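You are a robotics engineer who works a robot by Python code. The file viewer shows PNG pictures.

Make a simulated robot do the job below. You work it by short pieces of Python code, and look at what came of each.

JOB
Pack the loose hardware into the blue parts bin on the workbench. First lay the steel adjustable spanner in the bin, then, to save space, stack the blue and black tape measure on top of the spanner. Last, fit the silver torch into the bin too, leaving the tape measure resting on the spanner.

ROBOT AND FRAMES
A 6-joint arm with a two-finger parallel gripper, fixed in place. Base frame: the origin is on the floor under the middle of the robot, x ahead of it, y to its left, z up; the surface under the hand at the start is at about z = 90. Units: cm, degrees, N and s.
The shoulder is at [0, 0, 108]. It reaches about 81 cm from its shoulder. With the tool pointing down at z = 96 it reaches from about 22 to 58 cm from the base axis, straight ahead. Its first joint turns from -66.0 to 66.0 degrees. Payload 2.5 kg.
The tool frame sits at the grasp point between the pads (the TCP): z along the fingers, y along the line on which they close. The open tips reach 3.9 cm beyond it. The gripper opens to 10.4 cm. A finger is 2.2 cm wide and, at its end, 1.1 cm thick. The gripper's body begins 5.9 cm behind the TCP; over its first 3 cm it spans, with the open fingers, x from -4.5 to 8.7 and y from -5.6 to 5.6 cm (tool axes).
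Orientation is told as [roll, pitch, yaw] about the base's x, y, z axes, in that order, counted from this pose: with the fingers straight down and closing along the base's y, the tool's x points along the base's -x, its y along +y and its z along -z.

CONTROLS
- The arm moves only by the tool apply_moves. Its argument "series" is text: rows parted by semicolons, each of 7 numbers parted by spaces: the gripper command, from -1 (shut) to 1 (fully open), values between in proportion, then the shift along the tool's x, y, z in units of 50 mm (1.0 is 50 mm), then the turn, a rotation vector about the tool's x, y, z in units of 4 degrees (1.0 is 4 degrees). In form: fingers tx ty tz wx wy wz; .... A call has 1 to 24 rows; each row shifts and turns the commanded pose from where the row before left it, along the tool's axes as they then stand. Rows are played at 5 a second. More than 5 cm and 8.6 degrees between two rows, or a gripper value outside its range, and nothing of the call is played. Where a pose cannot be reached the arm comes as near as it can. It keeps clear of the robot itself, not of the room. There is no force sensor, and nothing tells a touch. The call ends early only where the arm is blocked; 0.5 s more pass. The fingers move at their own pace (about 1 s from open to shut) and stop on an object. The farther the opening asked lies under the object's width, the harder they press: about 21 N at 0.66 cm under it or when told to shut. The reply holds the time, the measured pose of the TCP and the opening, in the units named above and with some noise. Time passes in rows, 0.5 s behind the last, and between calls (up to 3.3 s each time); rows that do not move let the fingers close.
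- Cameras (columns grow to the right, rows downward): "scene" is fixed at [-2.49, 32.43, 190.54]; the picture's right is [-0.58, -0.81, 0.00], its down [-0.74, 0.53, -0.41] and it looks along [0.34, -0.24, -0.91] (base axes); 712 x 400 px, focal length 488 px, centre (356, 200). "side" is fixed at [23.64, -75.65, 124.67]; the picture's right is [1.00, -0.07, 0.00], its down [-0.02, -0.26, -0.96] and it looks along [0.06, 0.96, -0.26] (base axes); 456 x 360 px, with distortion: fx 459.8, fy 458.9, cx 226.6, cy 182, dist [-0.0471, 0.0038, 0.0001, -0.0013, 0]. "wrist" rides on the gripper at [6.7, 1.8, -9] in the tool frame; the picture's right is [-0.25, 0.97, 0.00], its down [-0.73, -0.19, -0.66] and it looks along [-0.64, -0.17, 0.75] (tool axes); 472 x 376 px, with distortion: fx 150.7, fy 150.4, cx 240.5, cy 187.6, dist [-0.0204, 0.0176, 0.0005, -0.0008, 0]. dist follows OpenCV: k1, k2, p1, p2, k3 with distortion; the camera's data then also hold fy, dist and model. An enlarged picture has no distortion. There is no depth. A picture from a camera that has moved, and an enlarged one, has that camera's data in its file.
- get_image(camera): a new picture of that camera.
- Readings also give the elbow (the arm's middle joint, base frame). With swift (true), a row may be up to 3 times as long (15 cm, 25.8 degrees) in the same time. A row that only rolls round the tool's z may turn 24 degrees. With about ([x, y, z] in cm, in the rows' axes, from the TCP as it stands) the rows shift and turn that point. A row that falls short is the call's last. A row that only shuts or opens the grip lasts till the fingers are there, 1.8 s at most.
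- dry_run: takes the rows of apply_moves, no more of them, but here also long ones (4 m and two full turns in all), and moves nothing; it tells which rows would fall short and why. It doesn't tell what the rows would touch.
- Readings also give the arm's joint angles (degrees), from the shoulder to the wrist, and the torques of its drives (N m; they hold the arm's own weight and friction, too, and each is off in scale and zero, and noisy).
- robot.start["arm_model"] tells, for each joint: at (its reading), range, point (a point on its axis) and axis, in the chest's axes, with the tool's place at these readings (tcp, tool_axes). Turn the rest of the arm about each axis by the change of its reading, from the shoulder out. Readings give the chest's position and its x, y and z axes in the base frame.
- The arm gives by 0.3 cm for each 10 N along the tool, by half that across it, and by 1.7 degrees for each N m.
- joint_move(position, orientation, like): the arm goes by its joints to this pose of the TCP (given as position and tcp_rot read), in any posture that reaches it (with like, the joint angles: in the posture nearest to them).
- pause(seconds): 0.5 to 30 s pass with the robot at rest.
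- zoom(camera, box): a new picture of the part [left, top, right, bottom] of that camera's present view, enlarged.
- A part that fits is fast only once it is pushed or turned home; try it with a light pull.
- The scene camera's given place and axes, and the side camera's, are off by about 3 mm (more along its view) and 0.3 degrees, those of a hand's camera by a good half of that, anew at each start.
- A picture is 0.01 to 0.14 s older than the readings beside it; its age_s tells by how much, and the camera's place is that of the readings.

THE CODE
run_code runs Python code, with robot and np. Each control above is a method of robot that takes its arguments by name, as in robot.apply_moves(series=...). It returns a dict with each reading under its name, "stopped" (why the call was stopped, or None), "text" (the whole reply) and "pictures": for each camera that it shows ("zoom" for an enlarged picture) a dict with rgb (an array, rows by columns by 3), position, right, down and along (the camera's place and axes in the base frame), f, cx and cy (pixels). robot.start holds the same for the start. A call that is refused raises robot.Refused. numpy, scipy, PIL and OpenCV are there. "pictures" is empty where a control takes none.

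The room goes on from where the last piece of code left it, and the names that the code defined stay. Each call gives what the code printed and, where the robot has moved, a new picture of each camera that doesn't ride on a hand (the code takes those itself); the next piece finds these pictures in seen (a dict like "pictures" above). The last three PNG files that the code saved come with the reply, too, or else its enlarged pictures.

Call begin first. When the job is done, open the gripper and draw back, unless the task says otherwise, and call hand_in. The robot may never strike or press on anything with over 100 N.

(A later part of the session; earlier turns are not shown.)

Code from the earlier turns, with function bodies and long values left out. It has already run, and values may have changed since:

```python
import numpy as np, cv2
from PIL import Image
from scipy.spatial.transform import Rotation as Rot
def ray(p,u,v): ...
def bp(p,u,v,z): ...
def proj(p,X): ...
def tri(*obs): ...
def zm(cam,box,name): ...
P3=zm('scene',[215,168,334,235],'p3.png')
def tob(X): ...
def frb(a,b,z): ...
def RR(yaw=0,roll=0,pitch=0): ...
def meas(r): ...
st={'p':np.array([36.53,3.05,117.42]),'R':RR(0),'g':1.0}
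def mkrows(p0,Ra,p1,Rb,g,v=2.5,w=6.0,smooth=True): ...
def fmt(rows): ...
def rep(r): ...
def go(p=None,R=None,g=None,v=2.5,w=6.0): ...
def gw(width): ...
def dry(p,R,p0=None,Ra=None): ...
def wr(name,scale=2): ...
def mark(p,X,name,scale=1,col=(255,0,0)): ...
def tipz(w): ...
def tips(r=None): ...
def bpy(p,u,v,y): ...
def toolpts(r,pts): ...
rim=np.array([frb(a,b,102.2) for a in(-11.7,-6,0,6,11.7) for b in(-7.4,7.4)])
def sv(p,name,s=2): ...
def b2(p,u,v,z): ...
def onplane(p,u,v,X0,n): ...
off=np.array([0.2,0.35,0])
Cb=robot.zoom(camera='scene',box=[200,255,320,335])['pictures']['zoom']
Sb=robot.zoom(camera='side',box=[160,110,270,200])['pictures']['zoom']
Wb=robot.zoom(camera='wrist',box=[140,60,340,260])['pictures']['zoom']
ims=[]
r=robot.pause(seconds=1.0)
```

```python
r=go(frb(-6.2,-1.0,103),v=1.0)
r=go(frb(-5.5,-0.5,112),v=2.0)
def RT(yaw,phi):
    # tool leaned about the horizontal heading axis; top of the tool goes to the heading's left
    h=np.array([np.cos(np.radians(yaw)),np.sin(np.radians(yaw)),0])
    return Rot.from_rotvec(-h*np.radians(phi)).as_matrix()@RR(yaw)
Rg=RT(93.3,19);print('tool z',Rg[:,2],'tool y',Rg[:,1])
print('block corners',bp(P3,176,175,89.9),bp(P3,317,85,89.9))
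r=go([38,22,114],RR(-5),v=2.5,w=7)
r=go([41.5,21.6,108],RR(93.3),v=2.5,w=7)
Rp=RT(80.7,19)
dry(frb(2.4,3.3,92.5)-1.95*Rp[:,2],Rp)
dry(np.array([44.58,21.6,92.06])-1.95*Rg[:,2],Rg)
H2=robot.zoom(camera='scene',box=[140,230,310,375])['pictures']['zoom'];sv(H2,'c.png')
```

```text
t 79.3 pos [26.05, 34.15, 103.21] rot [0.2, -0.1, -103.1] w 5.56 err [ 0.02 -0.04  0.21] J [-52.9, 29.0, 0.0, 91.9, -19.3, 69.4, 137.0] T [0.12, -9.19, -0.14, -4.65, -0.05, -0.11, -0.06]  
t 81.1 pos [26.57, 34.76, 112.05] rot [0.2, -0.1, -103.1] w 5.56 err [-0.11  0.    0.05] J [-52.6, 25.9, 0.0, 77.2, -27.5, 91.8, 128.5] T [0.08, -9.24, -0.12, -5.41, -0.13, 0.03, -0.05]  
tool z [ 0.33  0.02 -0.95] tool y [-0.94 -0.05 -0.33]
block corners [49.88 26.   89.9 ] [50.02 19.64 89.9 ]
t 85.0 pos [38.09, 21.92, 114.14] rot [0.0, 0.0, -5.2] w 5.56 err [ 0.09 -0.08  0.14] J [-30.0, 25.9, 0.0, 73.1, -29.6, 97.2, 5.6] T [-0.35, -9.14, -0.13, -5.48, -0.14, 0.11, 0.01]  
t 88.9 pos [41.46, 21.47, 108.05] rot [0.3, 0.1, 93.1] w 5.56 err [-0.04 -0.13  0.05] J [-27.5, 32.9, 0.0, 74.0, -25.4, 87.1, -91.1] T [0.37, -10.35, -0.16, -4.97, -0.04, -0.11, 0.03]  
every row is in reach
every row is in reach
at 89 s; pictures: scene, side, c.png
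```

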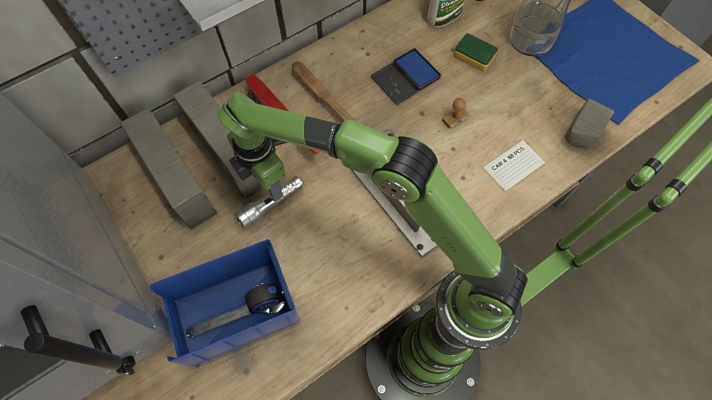

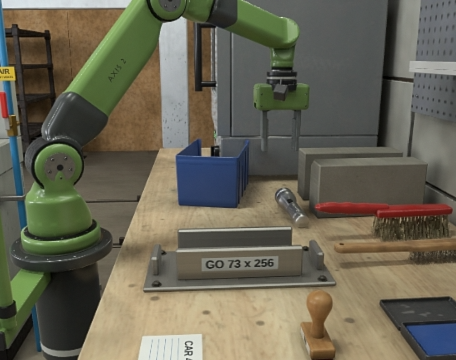

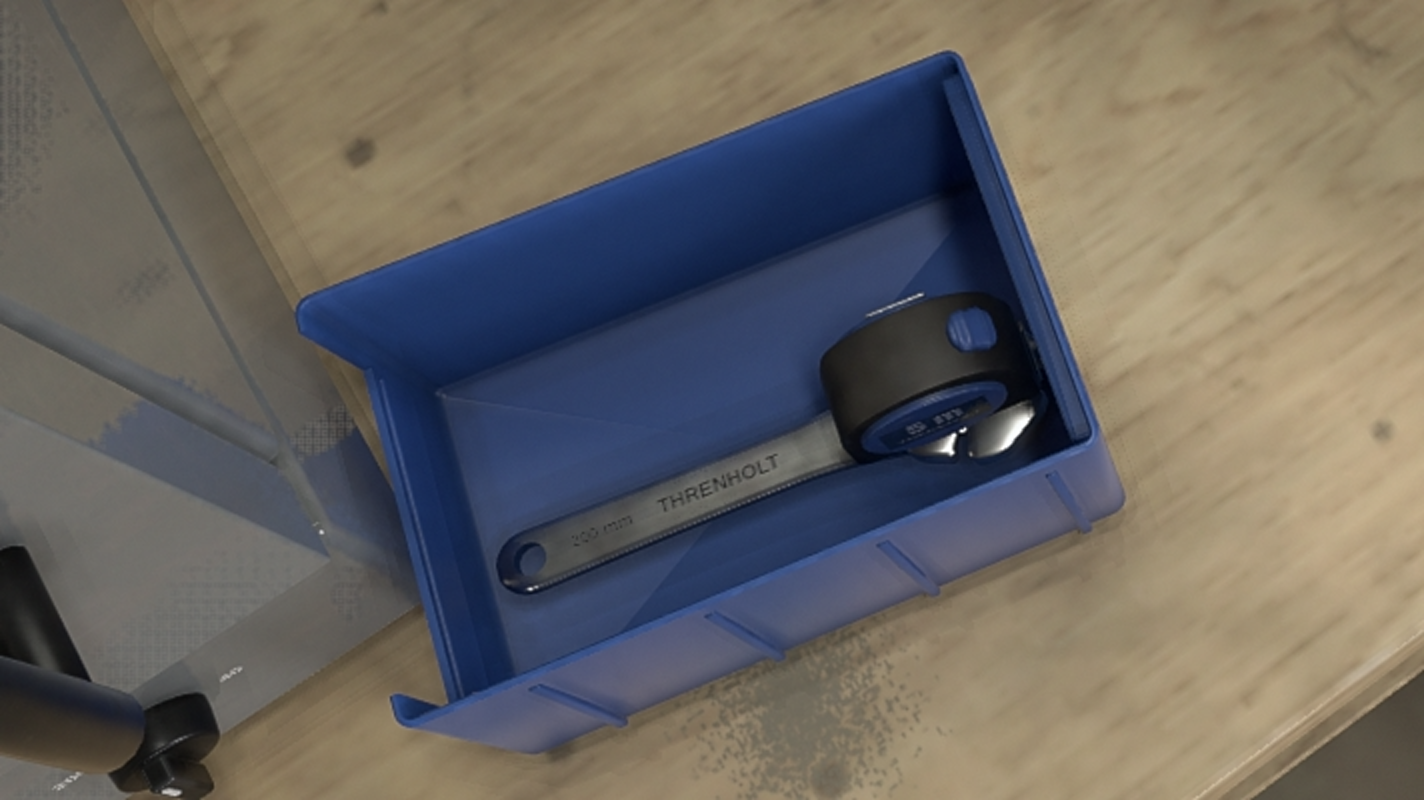

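```python
AX=np.array([44.58,21.6,92.06])
Gp=AX-1.95*Rg[:,2]
r=go(Gp-11*Rg[:,2],Rg,g=gw(4.6),v=1.5,w=4)
r=go(Gp-4.0*Rg[:,2],Rg,v=1.2)
hd=np.array([np.cos(np.radians(93.3)),np.sin(np.radians(93.3)),0])
axp=np.array([AX+hd*s+np.array([0,0,0.0586*min(s,5)]) for s in(-7.9,-4,0,4,7.9)])
Wb=robot.zoom(camera='wrist',box=[115,0,365,270])['pictures']['zoom']
Sb=robot.zoom(camera='side',box=[250,165,330,235])['pictures']['zoom']
Cb=robot.zoom(camera='scene',box=[215,150,334,235])['pictures']['zoom']
X=np.r_[tips(),axp]
mark(Cb,X,'c.png',2);mark(Sb,X,'b.png',2);mark(Wb,X,'a.png',2)
```

```text
t 90.7 pos [40.37, 21.3, 104.47] rot [-19.1, -0.3, 93.1] w 4.57 err [-0.   -0.06  0.17] J [-31.9, 23.5, 0.0, 100.8, -25.9, 46.1, -63.8] T [0.03, -8.99, -0.07, -4.75, -0.22, -0.42, 0.0]  
t 92.6 pos [42.66, 21.45, 97.95] rot [-18.9, -0.2, 93.1] w 4.57 err [ 0.01 -0.04  0.26] J [-30.4, 32.9, 0.0, 100.7, -25.7, 35.3, -58.6] T [-0.74, -10.14, -0.07, -4.15, -0.28, -0.4, 0.05]
at 93 s; pictures: scene, side, c.png, b.png, a.png
```

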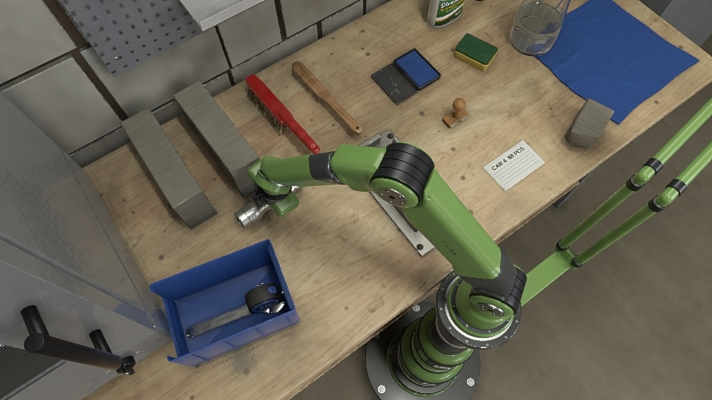

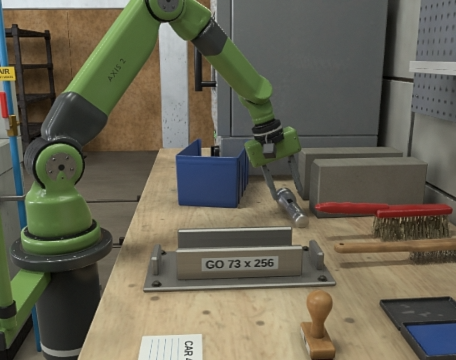

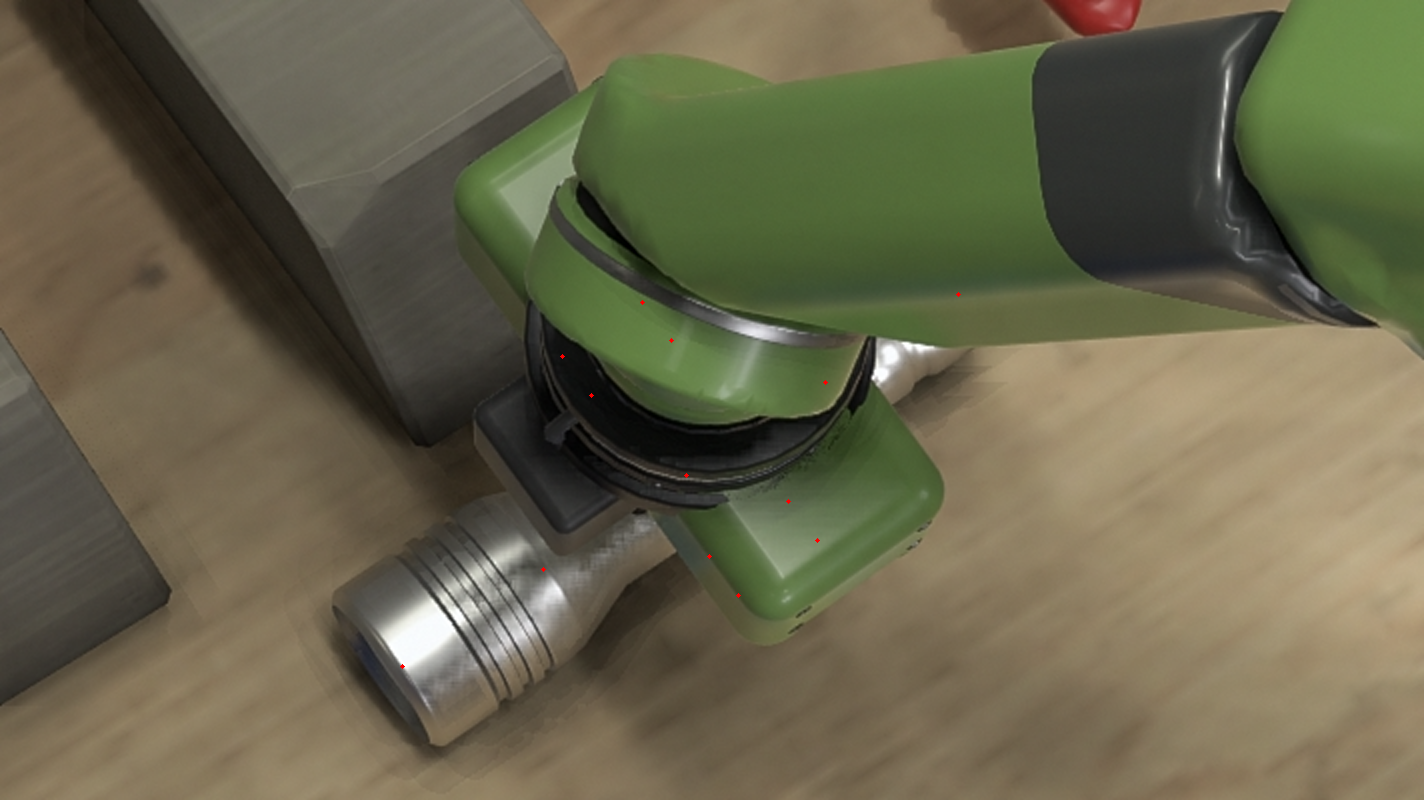

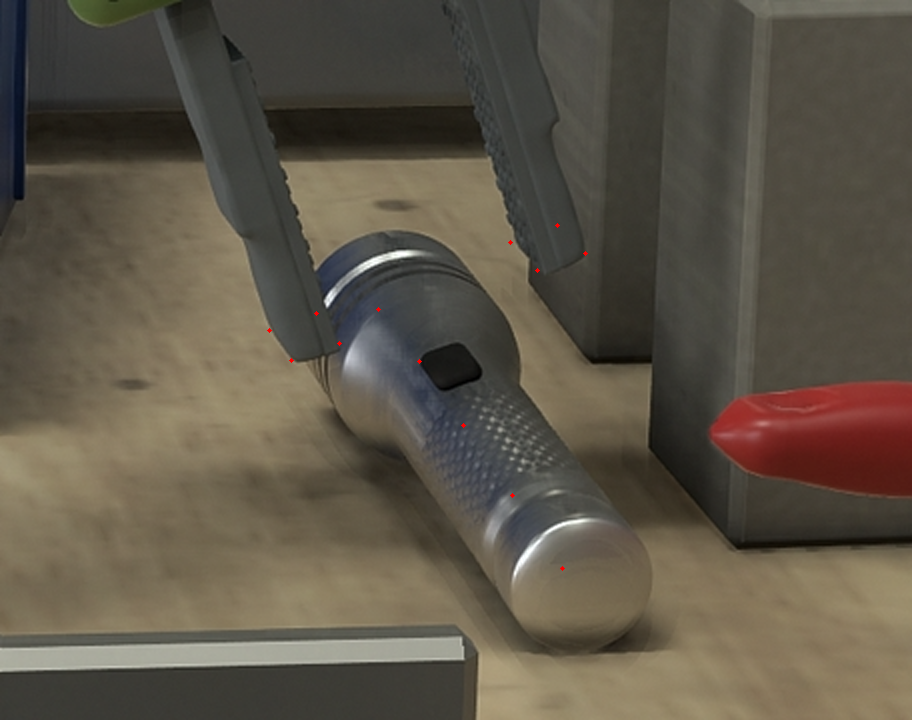

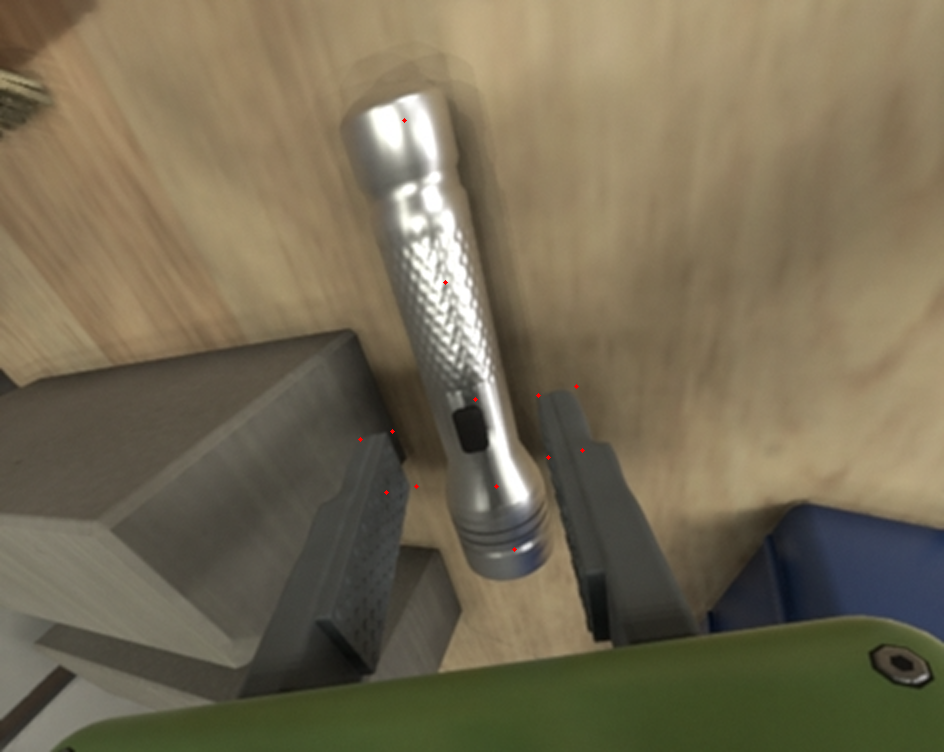

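```python
print('tail',tri((Sb,582/2,583/2),(Wb,395/2,118/2)))
AX=np.array([44.7,21.85,91.95])
Gp=AX-1.95*Rg[:,2]
r=go(Gp-2.5*Rg[:,2],Rg,g=gw(3.9),v=1.0)
r=go(Gp-np.array([0,0,0.08]),Rg,v=0.5)
Wb=robot.zoom(camera='wrist',box=[115,0,365,270])['pictures']['zoom']
Sb=robot.zoom(camera='side',box=[250,165,330,235])['pictures']['zoom']
X=np.r_[tips()];print(tips()[:,2])
mark(Sb,X,'b.png',2);mark(Wb,X,'a.png',2)
```

```text
tail (array([45.44, 13.62, 91.27]), [0.02, 0.02])
t 93.8 pos [43.29, 21.77, 96.3] rot [-18.9, -0.2, 93.1] w 3.84 err [0.04 0.   0.14] J [-30.3, 35.4, 0.0, 99.8, -26.0, 33.5, -57.3] T [-0.77, -10.08, -0.33, -4.21, -0.27, -0.37, 0.04]  
t 95.9 pos [44.16, 21.8, 93.95] rot [-18.9, -0.2, 93.1] w 3.84 err [ 0.09 -0.01  0.24] J [-29.8, 39.2, 0.0, 99.0, -26.6, 30.1, -55.1] T [-0.43, -10.32, -0.24, -4.51, -0.24, -0.25, 0.04]  
[90.66 90.67 90.3  90.31 91.9  91.91 92.26 92.27]
at 96 s; pictures: scene, side, b.png, a.png
```

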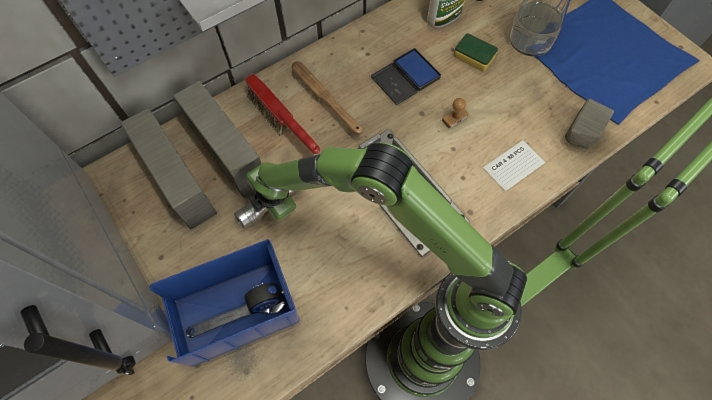

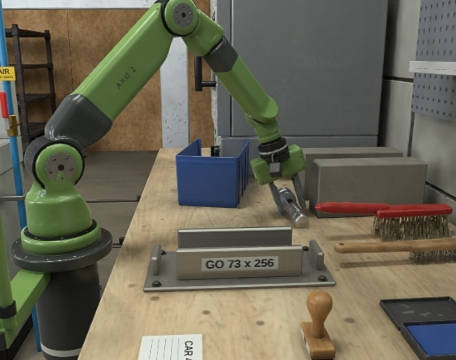

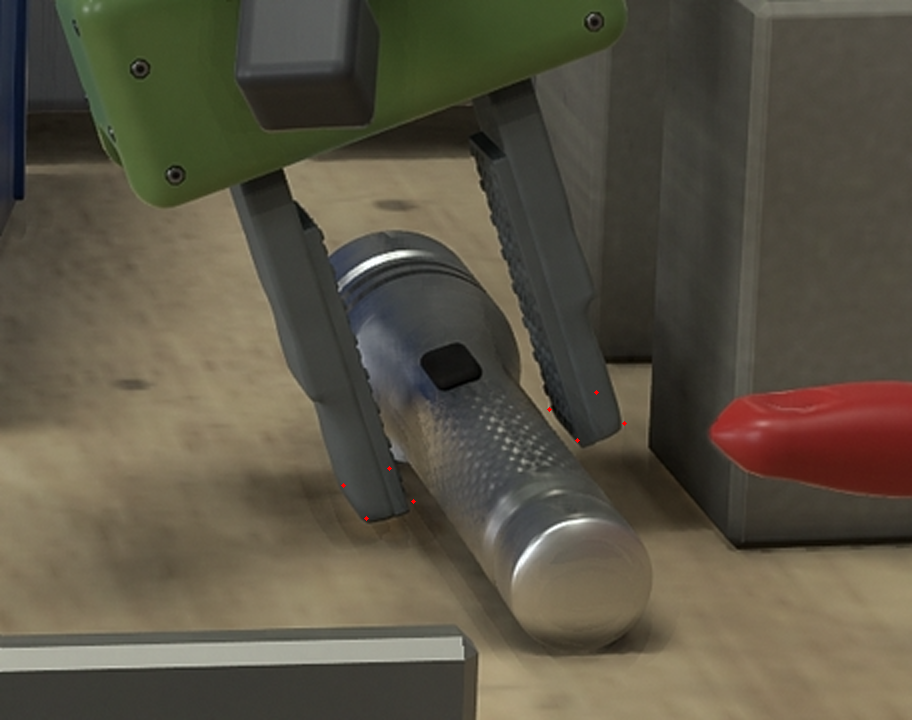

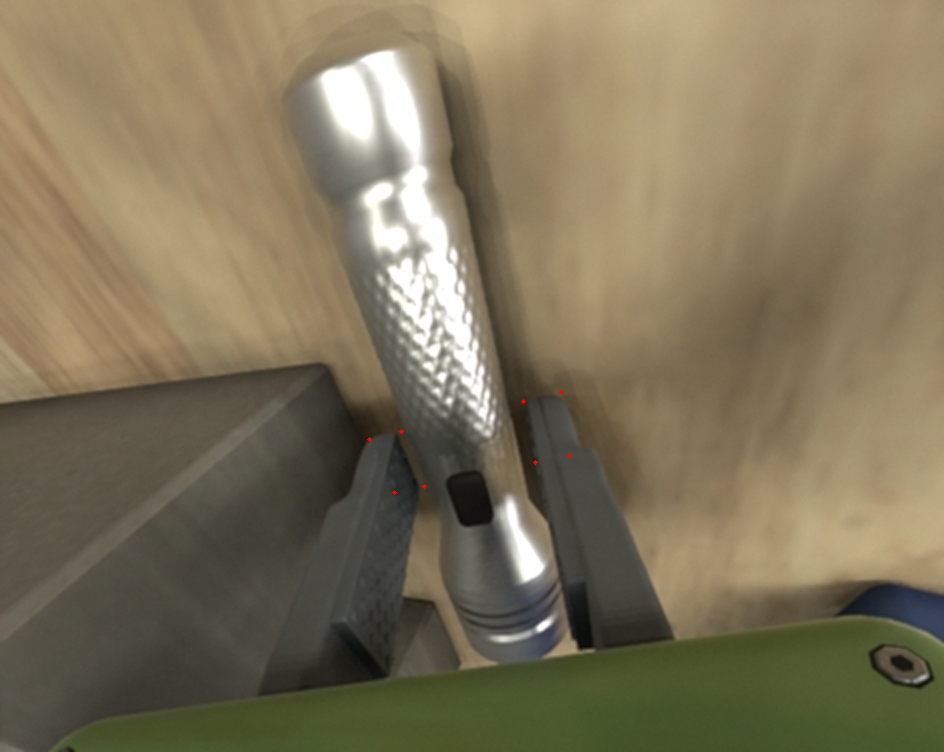

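```python
r=go(st['p']+np.array([0.0,0,-0.17]))
r=go(g=gw(3.2))
r=go(g=-1)
r=robot.pause(seconds=0.6);st['r']=r;rep(r)
Ptorch=meas(r)
S0=robot.zoom(camera='side',box=[250,155,340,235])['pictures']['zoom']
W0=robot.zoom(camera='wrist',box=[115,0,365,270])['pictures']['zoom']
r=go(st['p']+np.array([-0.5,0,3]),v=0.7)
r=robot.pause(seconds=1.0);st['r']=r
S1_=robot.zoom(camera='side',box=[250,155,340,235])['pictures']['zoom']
W1=robot.zoom(camera='wrist',box=[115,0,365,270])['pictures']['zoom']
Image.fromarray(np.hstack([S0['rgb'],S1_['rgb']])).save('b.png')
Image.fromarray(np.hstack([W0['rgb'],W1['rgb']])).save('a.png')
```

```text
t 96.3 pos [44.07, 21.94, 93.75] rot [-18.9, -0.2, 93.1] w 3.84 err [0.   0.13 0.21] J [-29.8, 39.3, 0.0, 99.0, -26.7, 29.9, -54.9] T [-0.28, -10.29, -0.02, -4.07, -0.27, -0.36, 0.02]  
t 96.8 pos [44.06, 21.94, 93.74] rot [-18.9, -0.2, 93.1] w 3.15 err [-0.01  0.13  0.2 ] J [-29.8, 39.3, 0.0, 99.0, -26.7, 29.9, -54.9] T [-0.23, -10.78, -0.09, -4.31, -0.18, -0.29, -0.04]  
t 97.4 pos [44.08, 21.94, 93.75] rot [-18.9, -0.2, 93.1] w 2.86 err [0.01 0.13 0.21] J [-29.8, 39.4, 0.0, 99.0, -26.7, 29.9, -54.9] T [-0.31, -10.4, -0.01, -4.24, -0.17, -0.22, -0.02]  
t 98.0 pos [44.08, 21.94, 93.75] rot [-18.9, -0.2, 93.1] w 2.86 err [0.01 0.13 0.21] J [-29.8, 39.3, 0.0, 99.0, -26.7, 29.9, -54.9] T [-0.4, -10.45, -0.09, -4.24, -0.21, -0.18, 0.01]  
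t 99.7 pos [43.52, 21.69, 96.65] rot [-18.9, -0.1, 93.1] w 2.86 err [-0.05 -0.12  0.11] J [-30.1, 35.3, 0.0, 99.1, -25.7, 34.4, -58.4] T [-0.39, -11.57, -0.21, -4.75, -0.24, -0.49, 0.02]
at 101 s; pictures: scene, side, b.png, a.png
```

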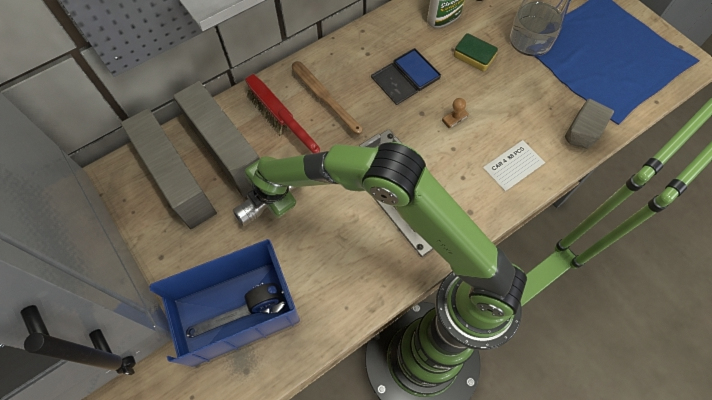

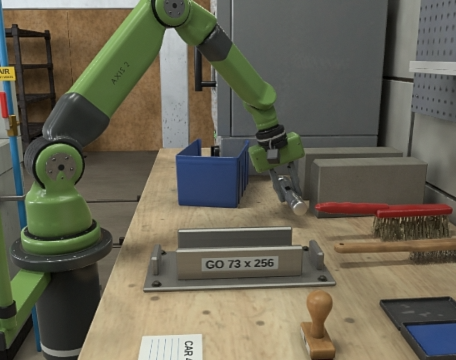

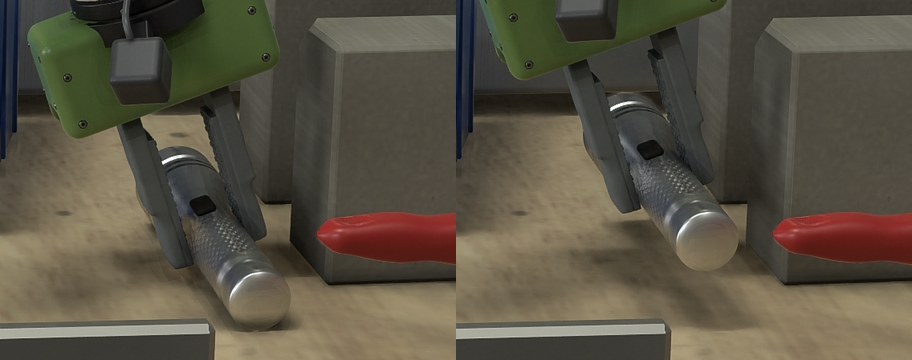

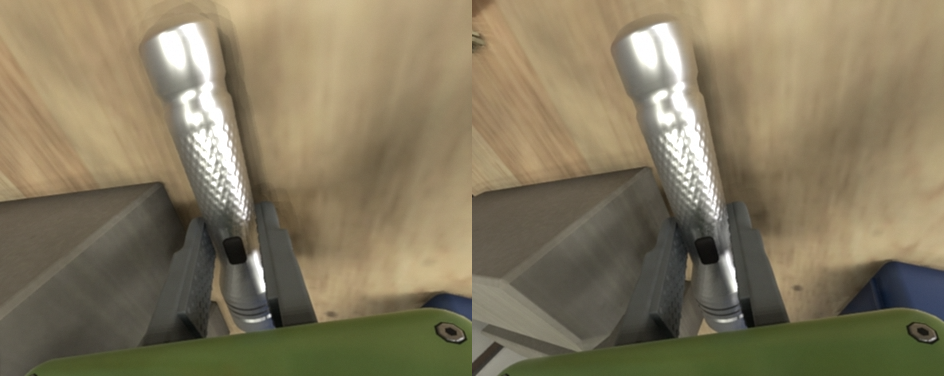

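```python
r=go([42.5,21.8,110],v=2.0)
Rp=RT(80.5,19)
def tp(a,b,z):
    q=frb(a,b,0)-1.95*Rp[:,2];q[2]=z;return q
r=go(tp(2.4,3.3,110),Rp,v=2.0)
r=go(tp(2.4,3.3,107),Rp,v=1.5)
# torch axis in the tool frame
p0,Rr=Ptorch
tax=[Rr.T@(np.array(q)-p0) for q in ([45.25,13.6,91.45],[44.7,21.9,91.93],[44.25,29.6,92.38])]
print(np.array(tax))
print('torch in bin',np.array([tob(q) for q in toolpts(r,tax)]))
bodyc=[[x,y,z] for x in(2.45,-2.45) for y in(5.6,-5.6) for z in(-5.9,-11.1)]
print('body',np.array([tob(q) for q in toolpts(r,bodyc)])-[0,0,107-94.2])
print('tips',np.array([tob(q) for q in tips(r)])-[0,0,107-94.2])
Cb=robot.zoom(camera='scene',box=[135,215,325,365])['pictures']['zoom']
Sb=robot.zoom(camera='side',box=[160,80,270,170])['pictures']['zoom']
Wb=robot.zoom(camera='wrist',box=[60,0,400,270])['pictures']['zoom']
X=np.r_[toolpts(r,tax),rim]
mark(Cb,X,'c.png',2);mark(Sb,X,'b.png',2);mark(Wb,X,'a.png',2)
```

```text
t 103.0 pos [42.38, 21.73, 110.21] rot [-18.9, -0.2, 93.1] w 2.86 err [-0.12 -0.07  0.21] J [-30.9, 23.1, 0.0, 88.3, -27.2, 61.0, -73.3] T [-0.79, -10.28, 0.01, -5.97, -0.34, -0.46, 0.04]  
t 106.2 pos [31.44, 41.8, 110.09] rot [-18.9, 0.2, 80.4] w 2.86 err [-0.12  0.12  0.09] J [-59.9, 38.2, 0.0, 62.5, -44.1, 87.4, -41.6] T [-0.1, -12.34, -0.07, -6.01, -0.5, -0.41, -0.03]  
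t 107.4 pos [31.64, 41.61, 107.15] rot [-18.9, 0.1, 80.4] w 2.86 err [ 0.08 -0.07  0.15] J [-59.8, 39.1, 0.0, 67.4, -42.1, 80.4, -37.2] T [-0.18, -12.32, -0.22, -5.75, -0.47, -0.38, 0.0]  
[[ 8.4   0.06  2.38]
 [ 0.08  0.01  1.92]
 [-7.63 -0.1   1.51]]
torch in bin [[ -6.03   4.01 104.89]
 [  2.26   3.38 105.33]
 [  9.96   2.86 105.74]]
body [[ -0.59  -4.28  98.12]
 [ -0.69  -5.96 103.04]
 [  0.09   6.3  101.75]
 [ -0.01   4.61 106.67]
 [  4.3   -4.59  98.11]
 [  4.2   -6.27 103.03]
 [  4.98   5.98 101.74]
 [  4.88   4.3  106.66]]
tips [[ 1.17  2.34 91.38]
 [ 3.37  2.2  91.37]
 [ 1.11  1.3  91.02]
 [ 3.3   1.16 91.02]
 [ 1.35  5.04 92.3 ]
 [ 3.54  4.9  92.3 ]
 [ 1.41  6.08 92.66]
 [ 3.61  5.94 92.65]]
at 107 s; pictures: scene, side, c.png, b.png, a.png
```

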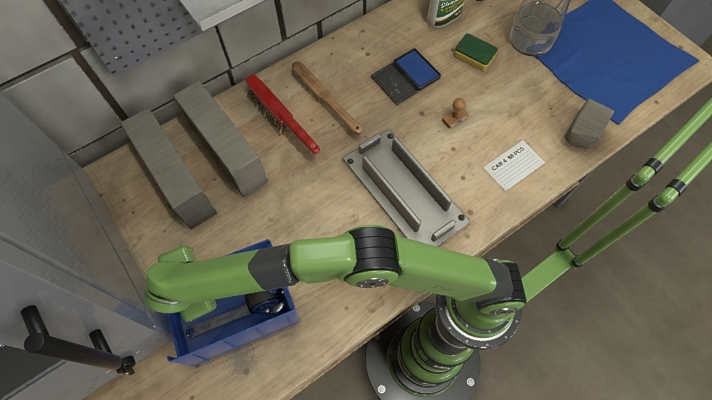

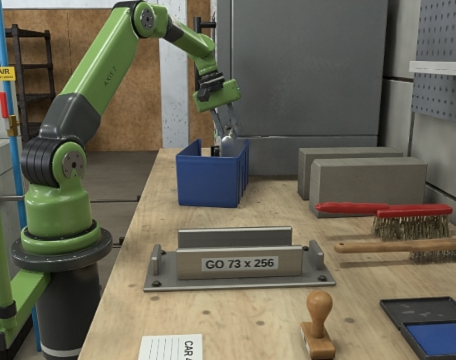

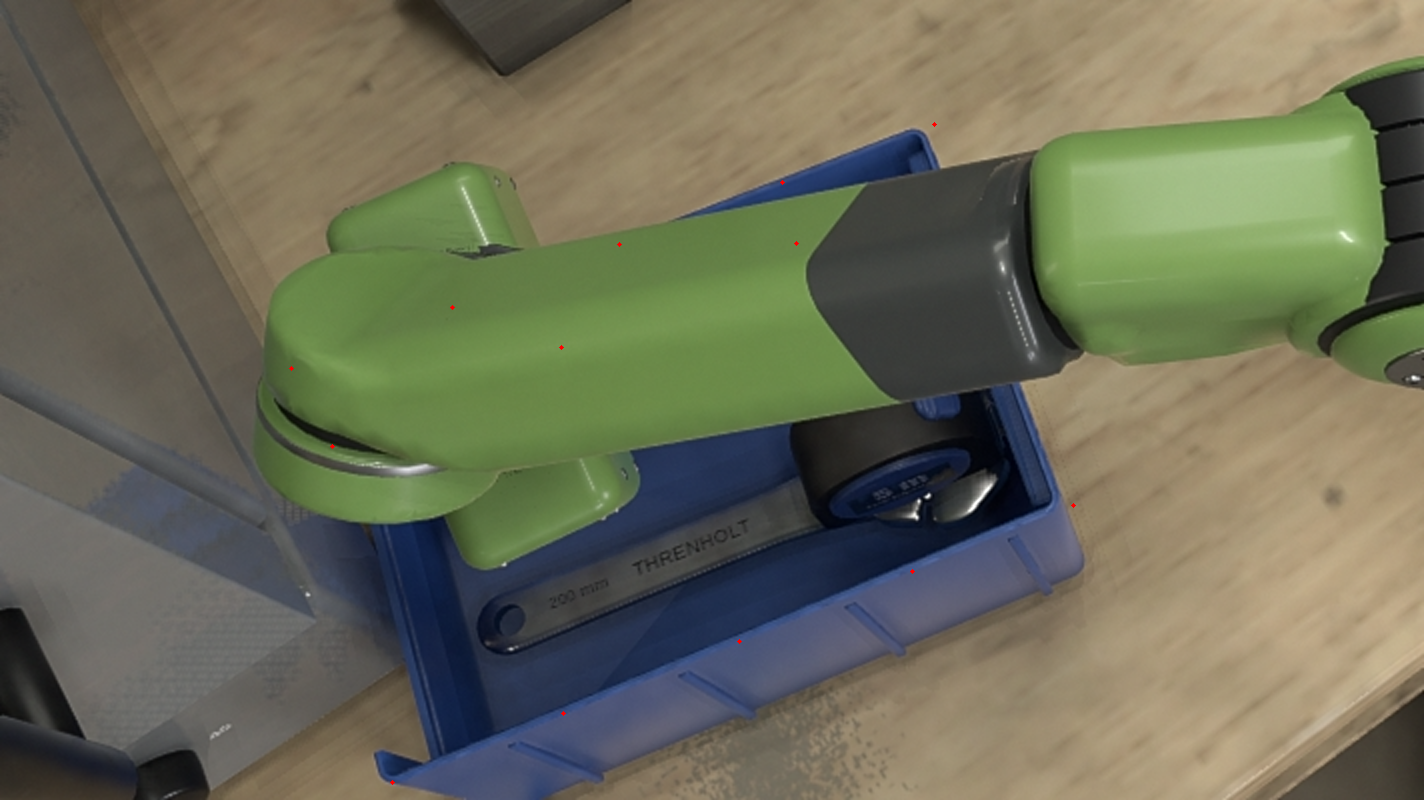

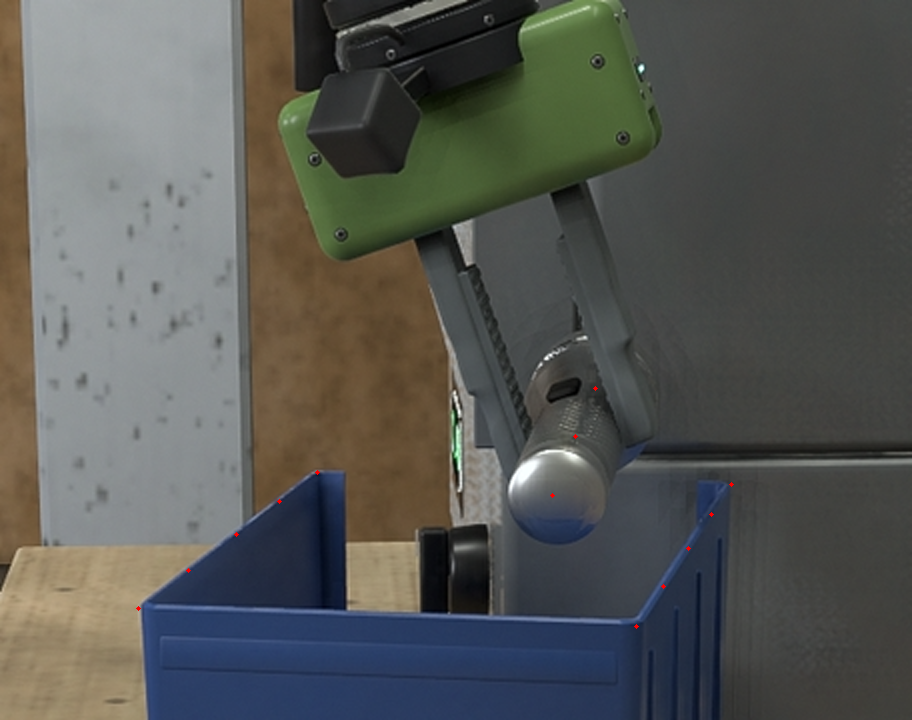

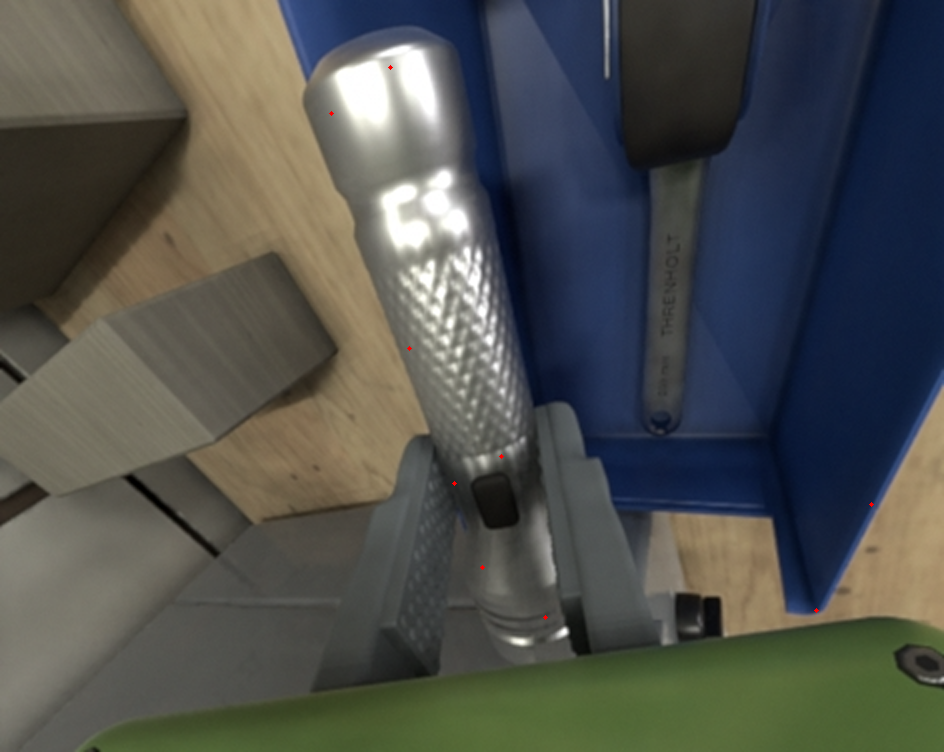

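```python
r=go(tp(2.4,3.25,100),Rp,v=1.0)
r=go(tp(2.4,3.25,96.0),Rp,v=0.7)
print('torch in bin',np.array([tob(q) for q in toolpts(r,tax)]))
Cb=robot.zoom(camera='scene',box=[135,215,325,365])['pictures']['zoom']
Sb=robot.zoom(camera='side',box=[160,110,270,200])['pictures']['zoom']
Wb=robot.zoom(camera='wrist',box=[60,0,400,270])['pictures']['zoom']
X=np.r_[rim]
mark(Cb,X,'c.png',2);mark(Sb,X,'b.png',2);sv(Wb,'a.png',2)
```

```text
t 109.8 pos [31.57, 41.62, 100.16] rot [-18.9, 0.1, 80.4] w 2.86 err [ 0.06 -0.07  0.16] J [-59.8, 42.9, 0.0, 75.4, -39.5, 66.6, -27.8] T [-0.24, -12.77, -0.22, -5.27, -0.43, -0.34, 0.04]  
t 111.8 pos [31.6, 41.73, 96.14] rot [-18.9, 0.1, 80.4] w 2.86 err [0.09 0.04 0.14] J [-59.8, 46.3, 0.0, 78.1, -39.1, 59.8, -22.9] T [-0.3, -12.94, -0.07, -5.04, -0.44, -0.24, -0.04]  
torch in bin [[-5.93  3.95 93.88]
 [ 2.37  3.31 94.32]
 [10.07  2.79 94.73]]
at 112 s; pictures: scene, side, c.png, b.png, a.png
```

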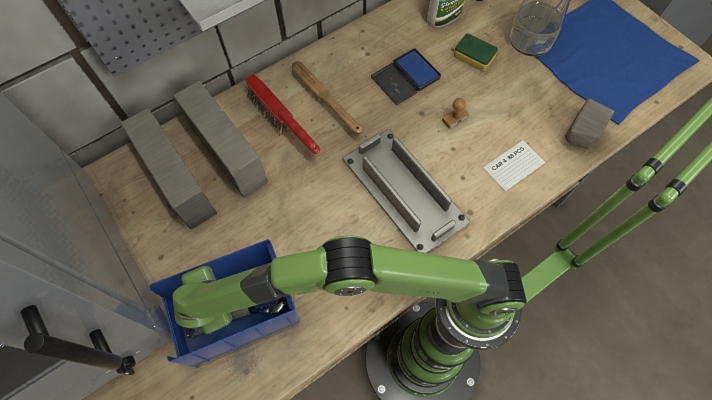

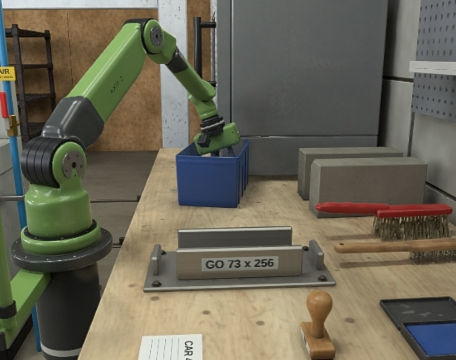

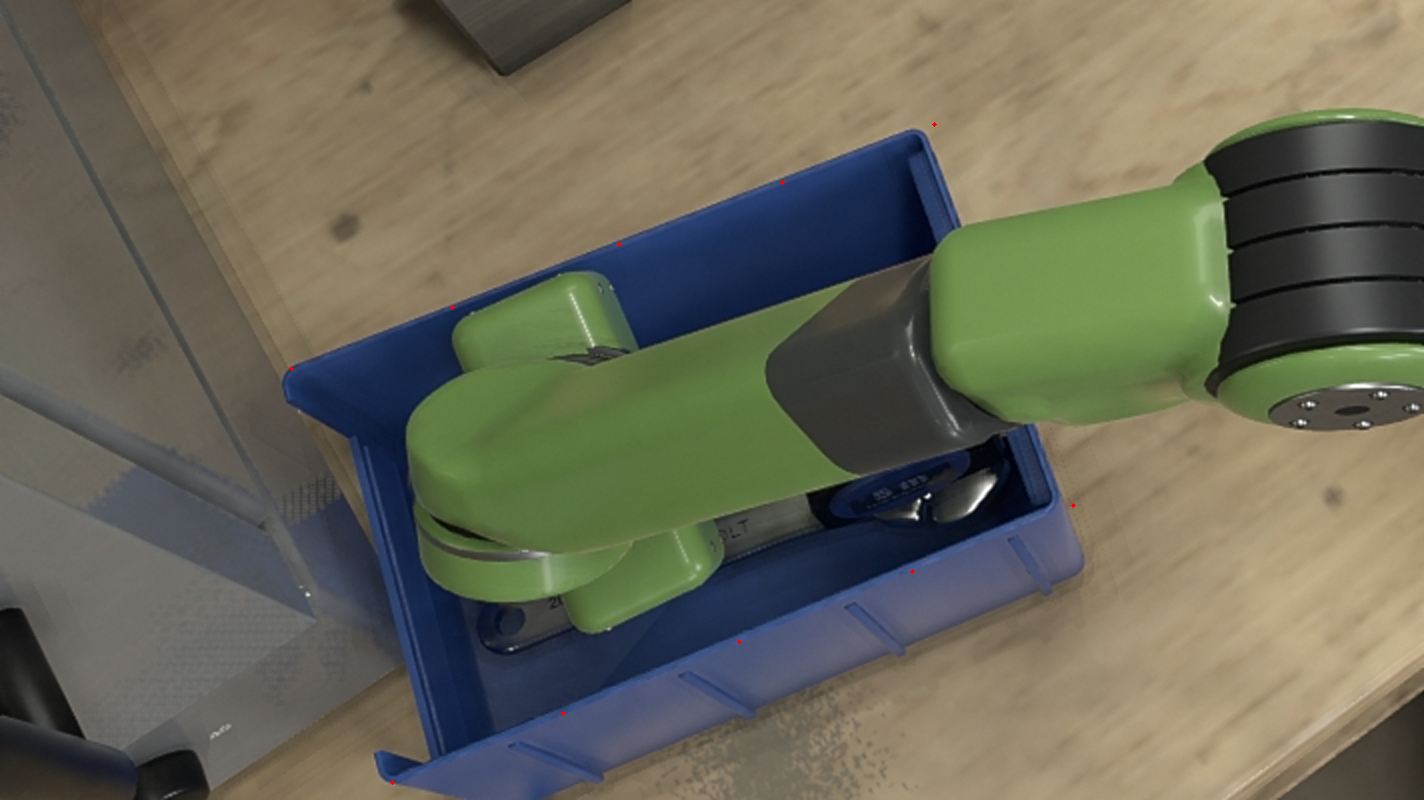

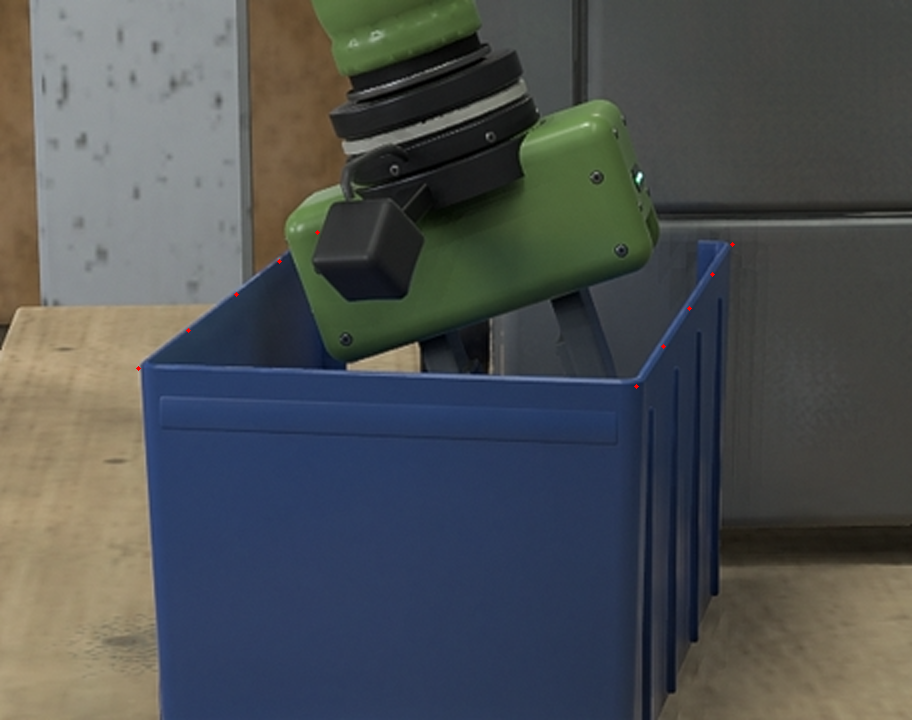

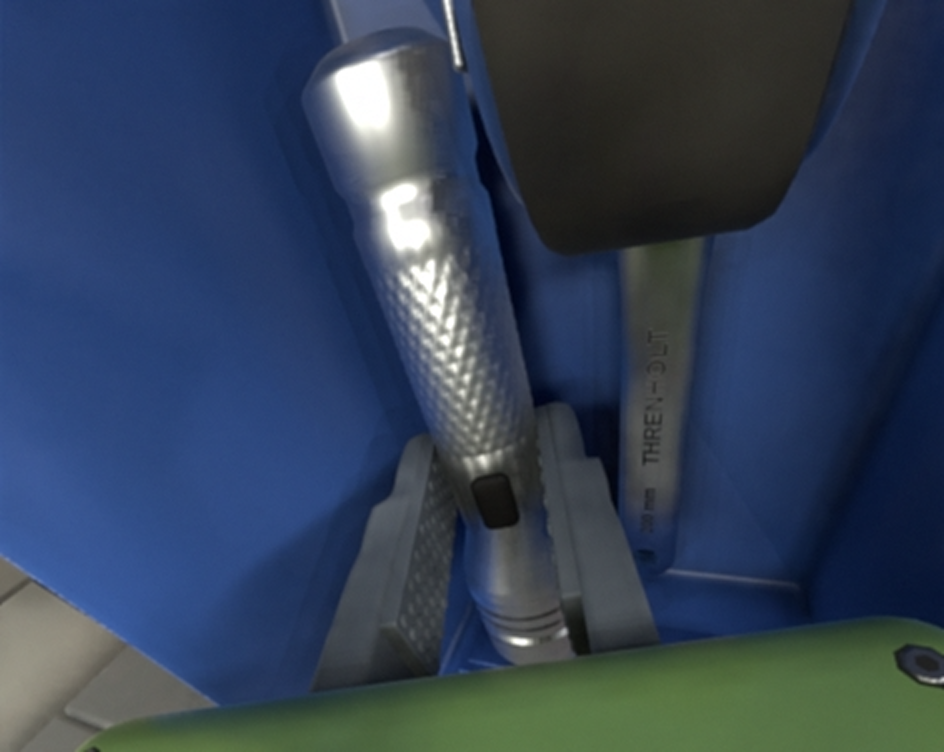

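```python
print('camera housing low edge',bpy(Sb,380/2,298/2,35.0))
r=go(tp(2.4,3.25,94.8),Rp,v=0.5)
for z in (94.5,94.3,94.15,94.0,93.85,93.7):
    r=go(tp(2.4,3.25,z),Rp,v=0.3);r=robot.pause(seconds=0.5);st['r']=r
    e=meas(r)[0][2]-z
    print('   ',tob(meas(r)[0]),round(e,2),r['joint torques'])
    if e>0.3: break
Wb=robot.zoom(camera='wrist',box=[60,0,400,270])['pictures']['zoom'];sv(Wb,'a.png')
Sb=robot.zoom(camera='side',box=[160,110,270,200])['pictures']['zoom'];mark(Sb,rim,'b.png',2)
```

```text
camera housing low edge [ 25.78  35.   103.28]
t 113.0 pos [31.52, 41.65, 95.04] rot [-18.9, 0.1, 80.4] w 2.86 err [ 0.01 -0.04  0.24] J [-59.9, 47.3, 0.0, 78.7, -39.1, 58.1, -21.4] T [-0.13, -13.0, -0.23, -4.87, -0.46, -0.28, 0.04]  
t 113.5 pos [31.63, 41.65, 94.76] rot [-18.9, 0.1, 80.4] w 2.86 err [ 0.12 -0.04  0.26] J [-59.9, 47.5, 0.0, 78.9, -39.1, 57.6, -21.1] T [-0.24, -12.78, -0.05, -4.9, -0.5, -0.29, 0.03]  
    [ 2.32  2.74 94.75] 0.25 [-0.2, -13.13, -0.12, -5.22, -0.46, -0.15, -0.04]
t 114.5 pos [31.63, 41.68, 94.46] rot [-18.9, 0.1, 80.4] w 2.86 err [ 0.12 -0.01  0.16] J [-59.8, 47.8, 0.0, 79.0, -39.1, 57.2, -20.8] T [-0.37, -12.72, 0.02, -5.01, -0.52, -0.26, 0.03]  
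    [ 2.36  2.73 94.46] 0.16 [-0.39, -13.04, 0.05, -5.23, -0.44, -0.19, 0.02]
t 115.3 pos [31.63, 41.67, 94.45] rot [-18.9, 0.1, 80.4] w 2.86 err [ 0.12 -0.02  0.3 ] J [-59.8, 47.8, 0.0, 79.0, -39.1, 57.2, -20.7] T [-0.12, -12.57, 0.0, -4.97, -0.45, -0.25, 0.05]  
    [ 2.27  2.68 94.33] 0.18 [0.0, -12.79, -0.2, -5.1, -0.46, -0.19, -0.02]
t 116.4 pos [31.63, 41.59, 94.08] rot [-18.9, 0.1, 80.4] w 2.86 err [ 0.12 -0.1   0.08] J [-59.8, 48.1, 0.0, 79.1, -39.1, 56.8, -20.4] T [-0.18, -12.93, -0.19, -5.07, -0.49, -0.25, 0.0]  
    [ 2.29  2.75 94.09] 0.09 [-0.17, -13.27, -0.21, -5.3, -0.48, -0.17, -0.05]
t 117.2 pos [31.64, 41.6, 94.05] rot [-19.0, 0.1, 80.4] w 2.86 err [ 0.13 -0.09  0.2 ] J [-59.8, 48.1, 0.0, 79.2, -39.1, 56.6, -20.3] T [-0.16, -11.84, -0.14, -4.54, -0.29, -0.35, 0.03]  
    [ 2.29  2.76 94.04] 0.19 [-0.5, -11.81, -0.13, -4.37, -0.32, -0.16, -0.05]
t 118.1 pos [31.64, 41.6, 94.03] rot [-19.0, 0.0, 80.4] w 2.86 err [ 0.13 -0.09  0.33] J [-59.8, 48.0, 0.0, 79.3, -39.0, 56.3, -20.1] T [-0.4, -10.19, -0.26, -3.68, -0.09, -0.45, -0.02]  
    [ 2.3   2.76 94.03] 0.33 [-0.72, -9.86, -0.22, -4.29, -0.2, -0.19, -0.04]
at 119 s; pictures: scene, side, a.png, b.png
```

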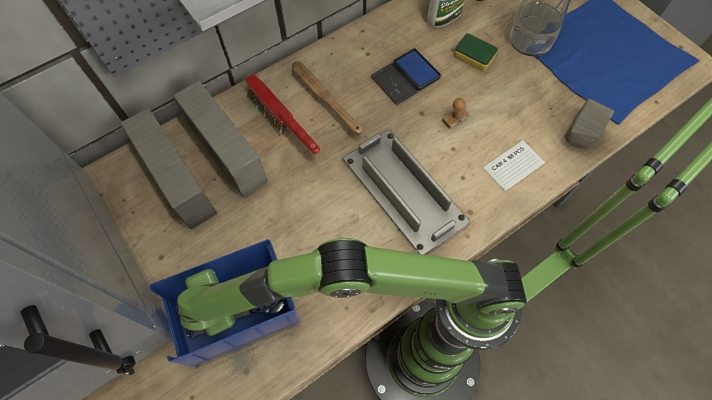

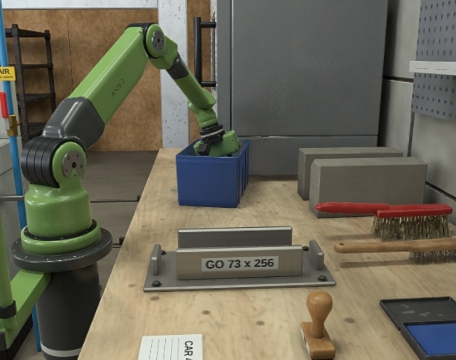

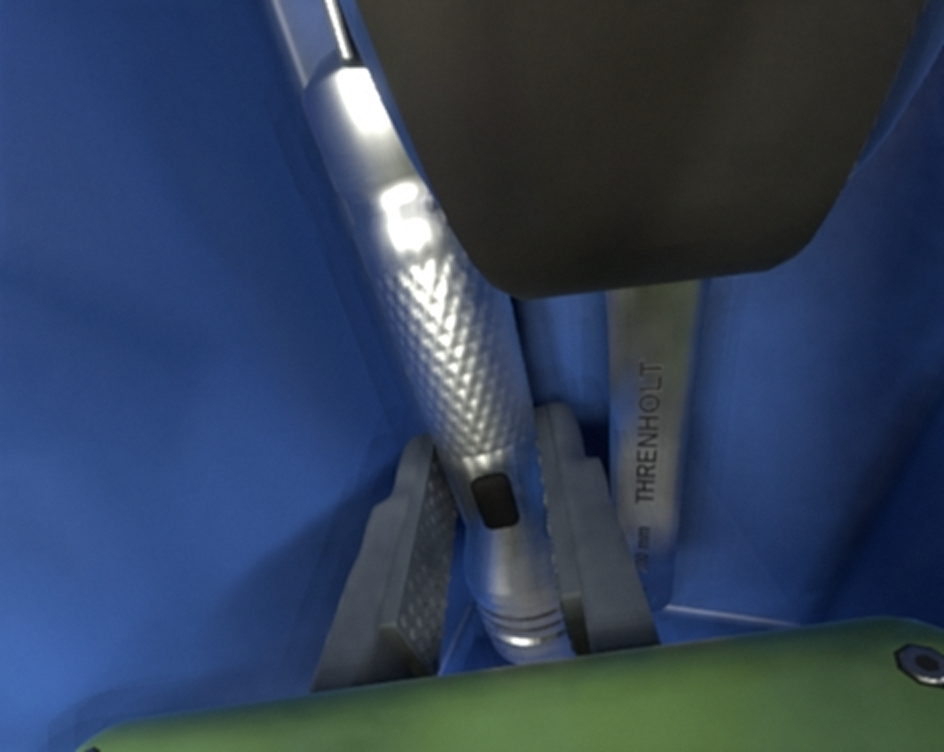

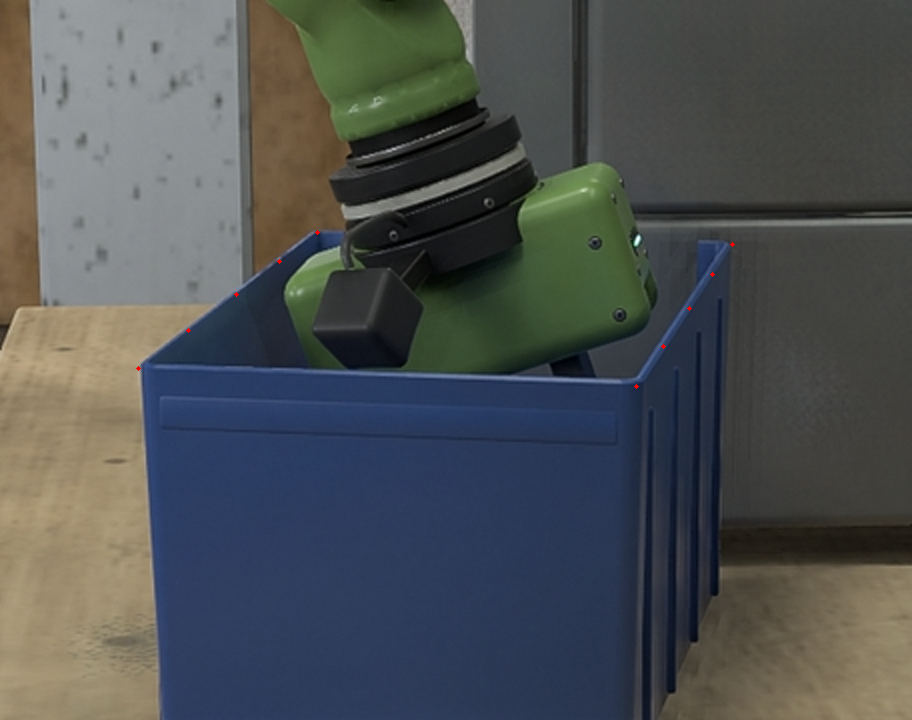

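```python
r=go(tp(2.4,3.25,93.95),Rp)
ims=[]
r=go(g=gw(3.25));r=go(g=gw(3.7))
r=robot.pause(seconds=0.8)
ims.append(robot.zoom(camera='wrist',box=[60,0,400,270])['pictures']['zoom']['rgb'])
r=go(st['p']-2.6*Rp[:,2],v=0.5)
ims.append(robot.zoom(camera='wrist',box=[60,0,400,270])['pictures']['zoom']['rgb'])
r=go(st['p']+np.array([0,0,5]),v=1.0)
ims.append(robot.zoom(camera='wrist',box=[60,0,400,270])['pictures']['zoom']['rgb'])
r=go(st['p']+np.array([0,0,8]),v=1.5)
ims.append(robot.zoom(camera='wrist',box=[60,0,400,270])['pictures']['zoom']['rgb'])
Image.fromarray(np.vstack([np.hstack(ims[:2]),np.hstack(ims[2:])])).save('a.png')
```

```text
t 119.0 pos [31.63, 41.61, 94.05] rot [-18.9, 0.0, 80.4] w 2.86 err [ 0.12 -0.08  0.1 ] J [-59.8, 48.1, 0.0, 79.2, -39.0, 56.6, -20.3] T [-0.61, -12.02, 0.03, -4.73, -0.48, -0.04, -0.1]  
t 119.8 pos [31.63, 41.61, 94.05] rot [-18.9, 0.1, 80.4] w 3.19 err [ 0.12 -0.08  0.1 ] J [-59.8, 48.1, 0.0, 79.1, -39.0, 56.8, -20.5] T [-0.29, -11.74, -0.03, -4.42, -0.37, -0.14, -0.01]  
t 120.4 pos [31.63, 41.61, 94.05] rot [-18.9, 0.1, 80.4] w 3.7 err [ 0.12 -0.08  0.1 ] J [-59.8, 48.1, 0.0, 79.1, -39.0, 56.8, -20.5] T [-0.29, -12.09, -0.09, -4.73, -0.36, -0.12, -0.03]  
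t 123.3 pos [30.72, 41.91, 96.57] rot [-18.9, 0.1, 80.4] w 3.71 err [0.04 0.08 0.16] J [-60.8, 45.5, 0.0, 78.5, -39.2, 60.6, -22.4] T [-0.32, -11.62, -0.14, -5.01, -0.38, -0.03, -0.09]  
t 125.1 pos [30.63, 41.86, 101.79] rot [-18.9, 0.1, 80.4] w 3.71 err [-0.05  0.03  0.38] J [-60.9, 41.4, 0.0, 74.9, -40.0, 69.3, -28.5] T [-0.48, -11.65, -0.08, -4.9, -0.5, -0.17, 0.05]  
t 127.1 pos [30.76, 41.7, 109.56] rot [-18.9, 0.1, 80.4] w 3.71 err [ 0.08 -0.13  0.15] J [-60.7, 37.5, 0.0, 65.0, -43.5, 85.4, -39.5] T [-0.06, -11.53, 0.03, -5.13, -0.4, -0.27, -0.04]
at 127 s; pictures: scene, side, a.png
```

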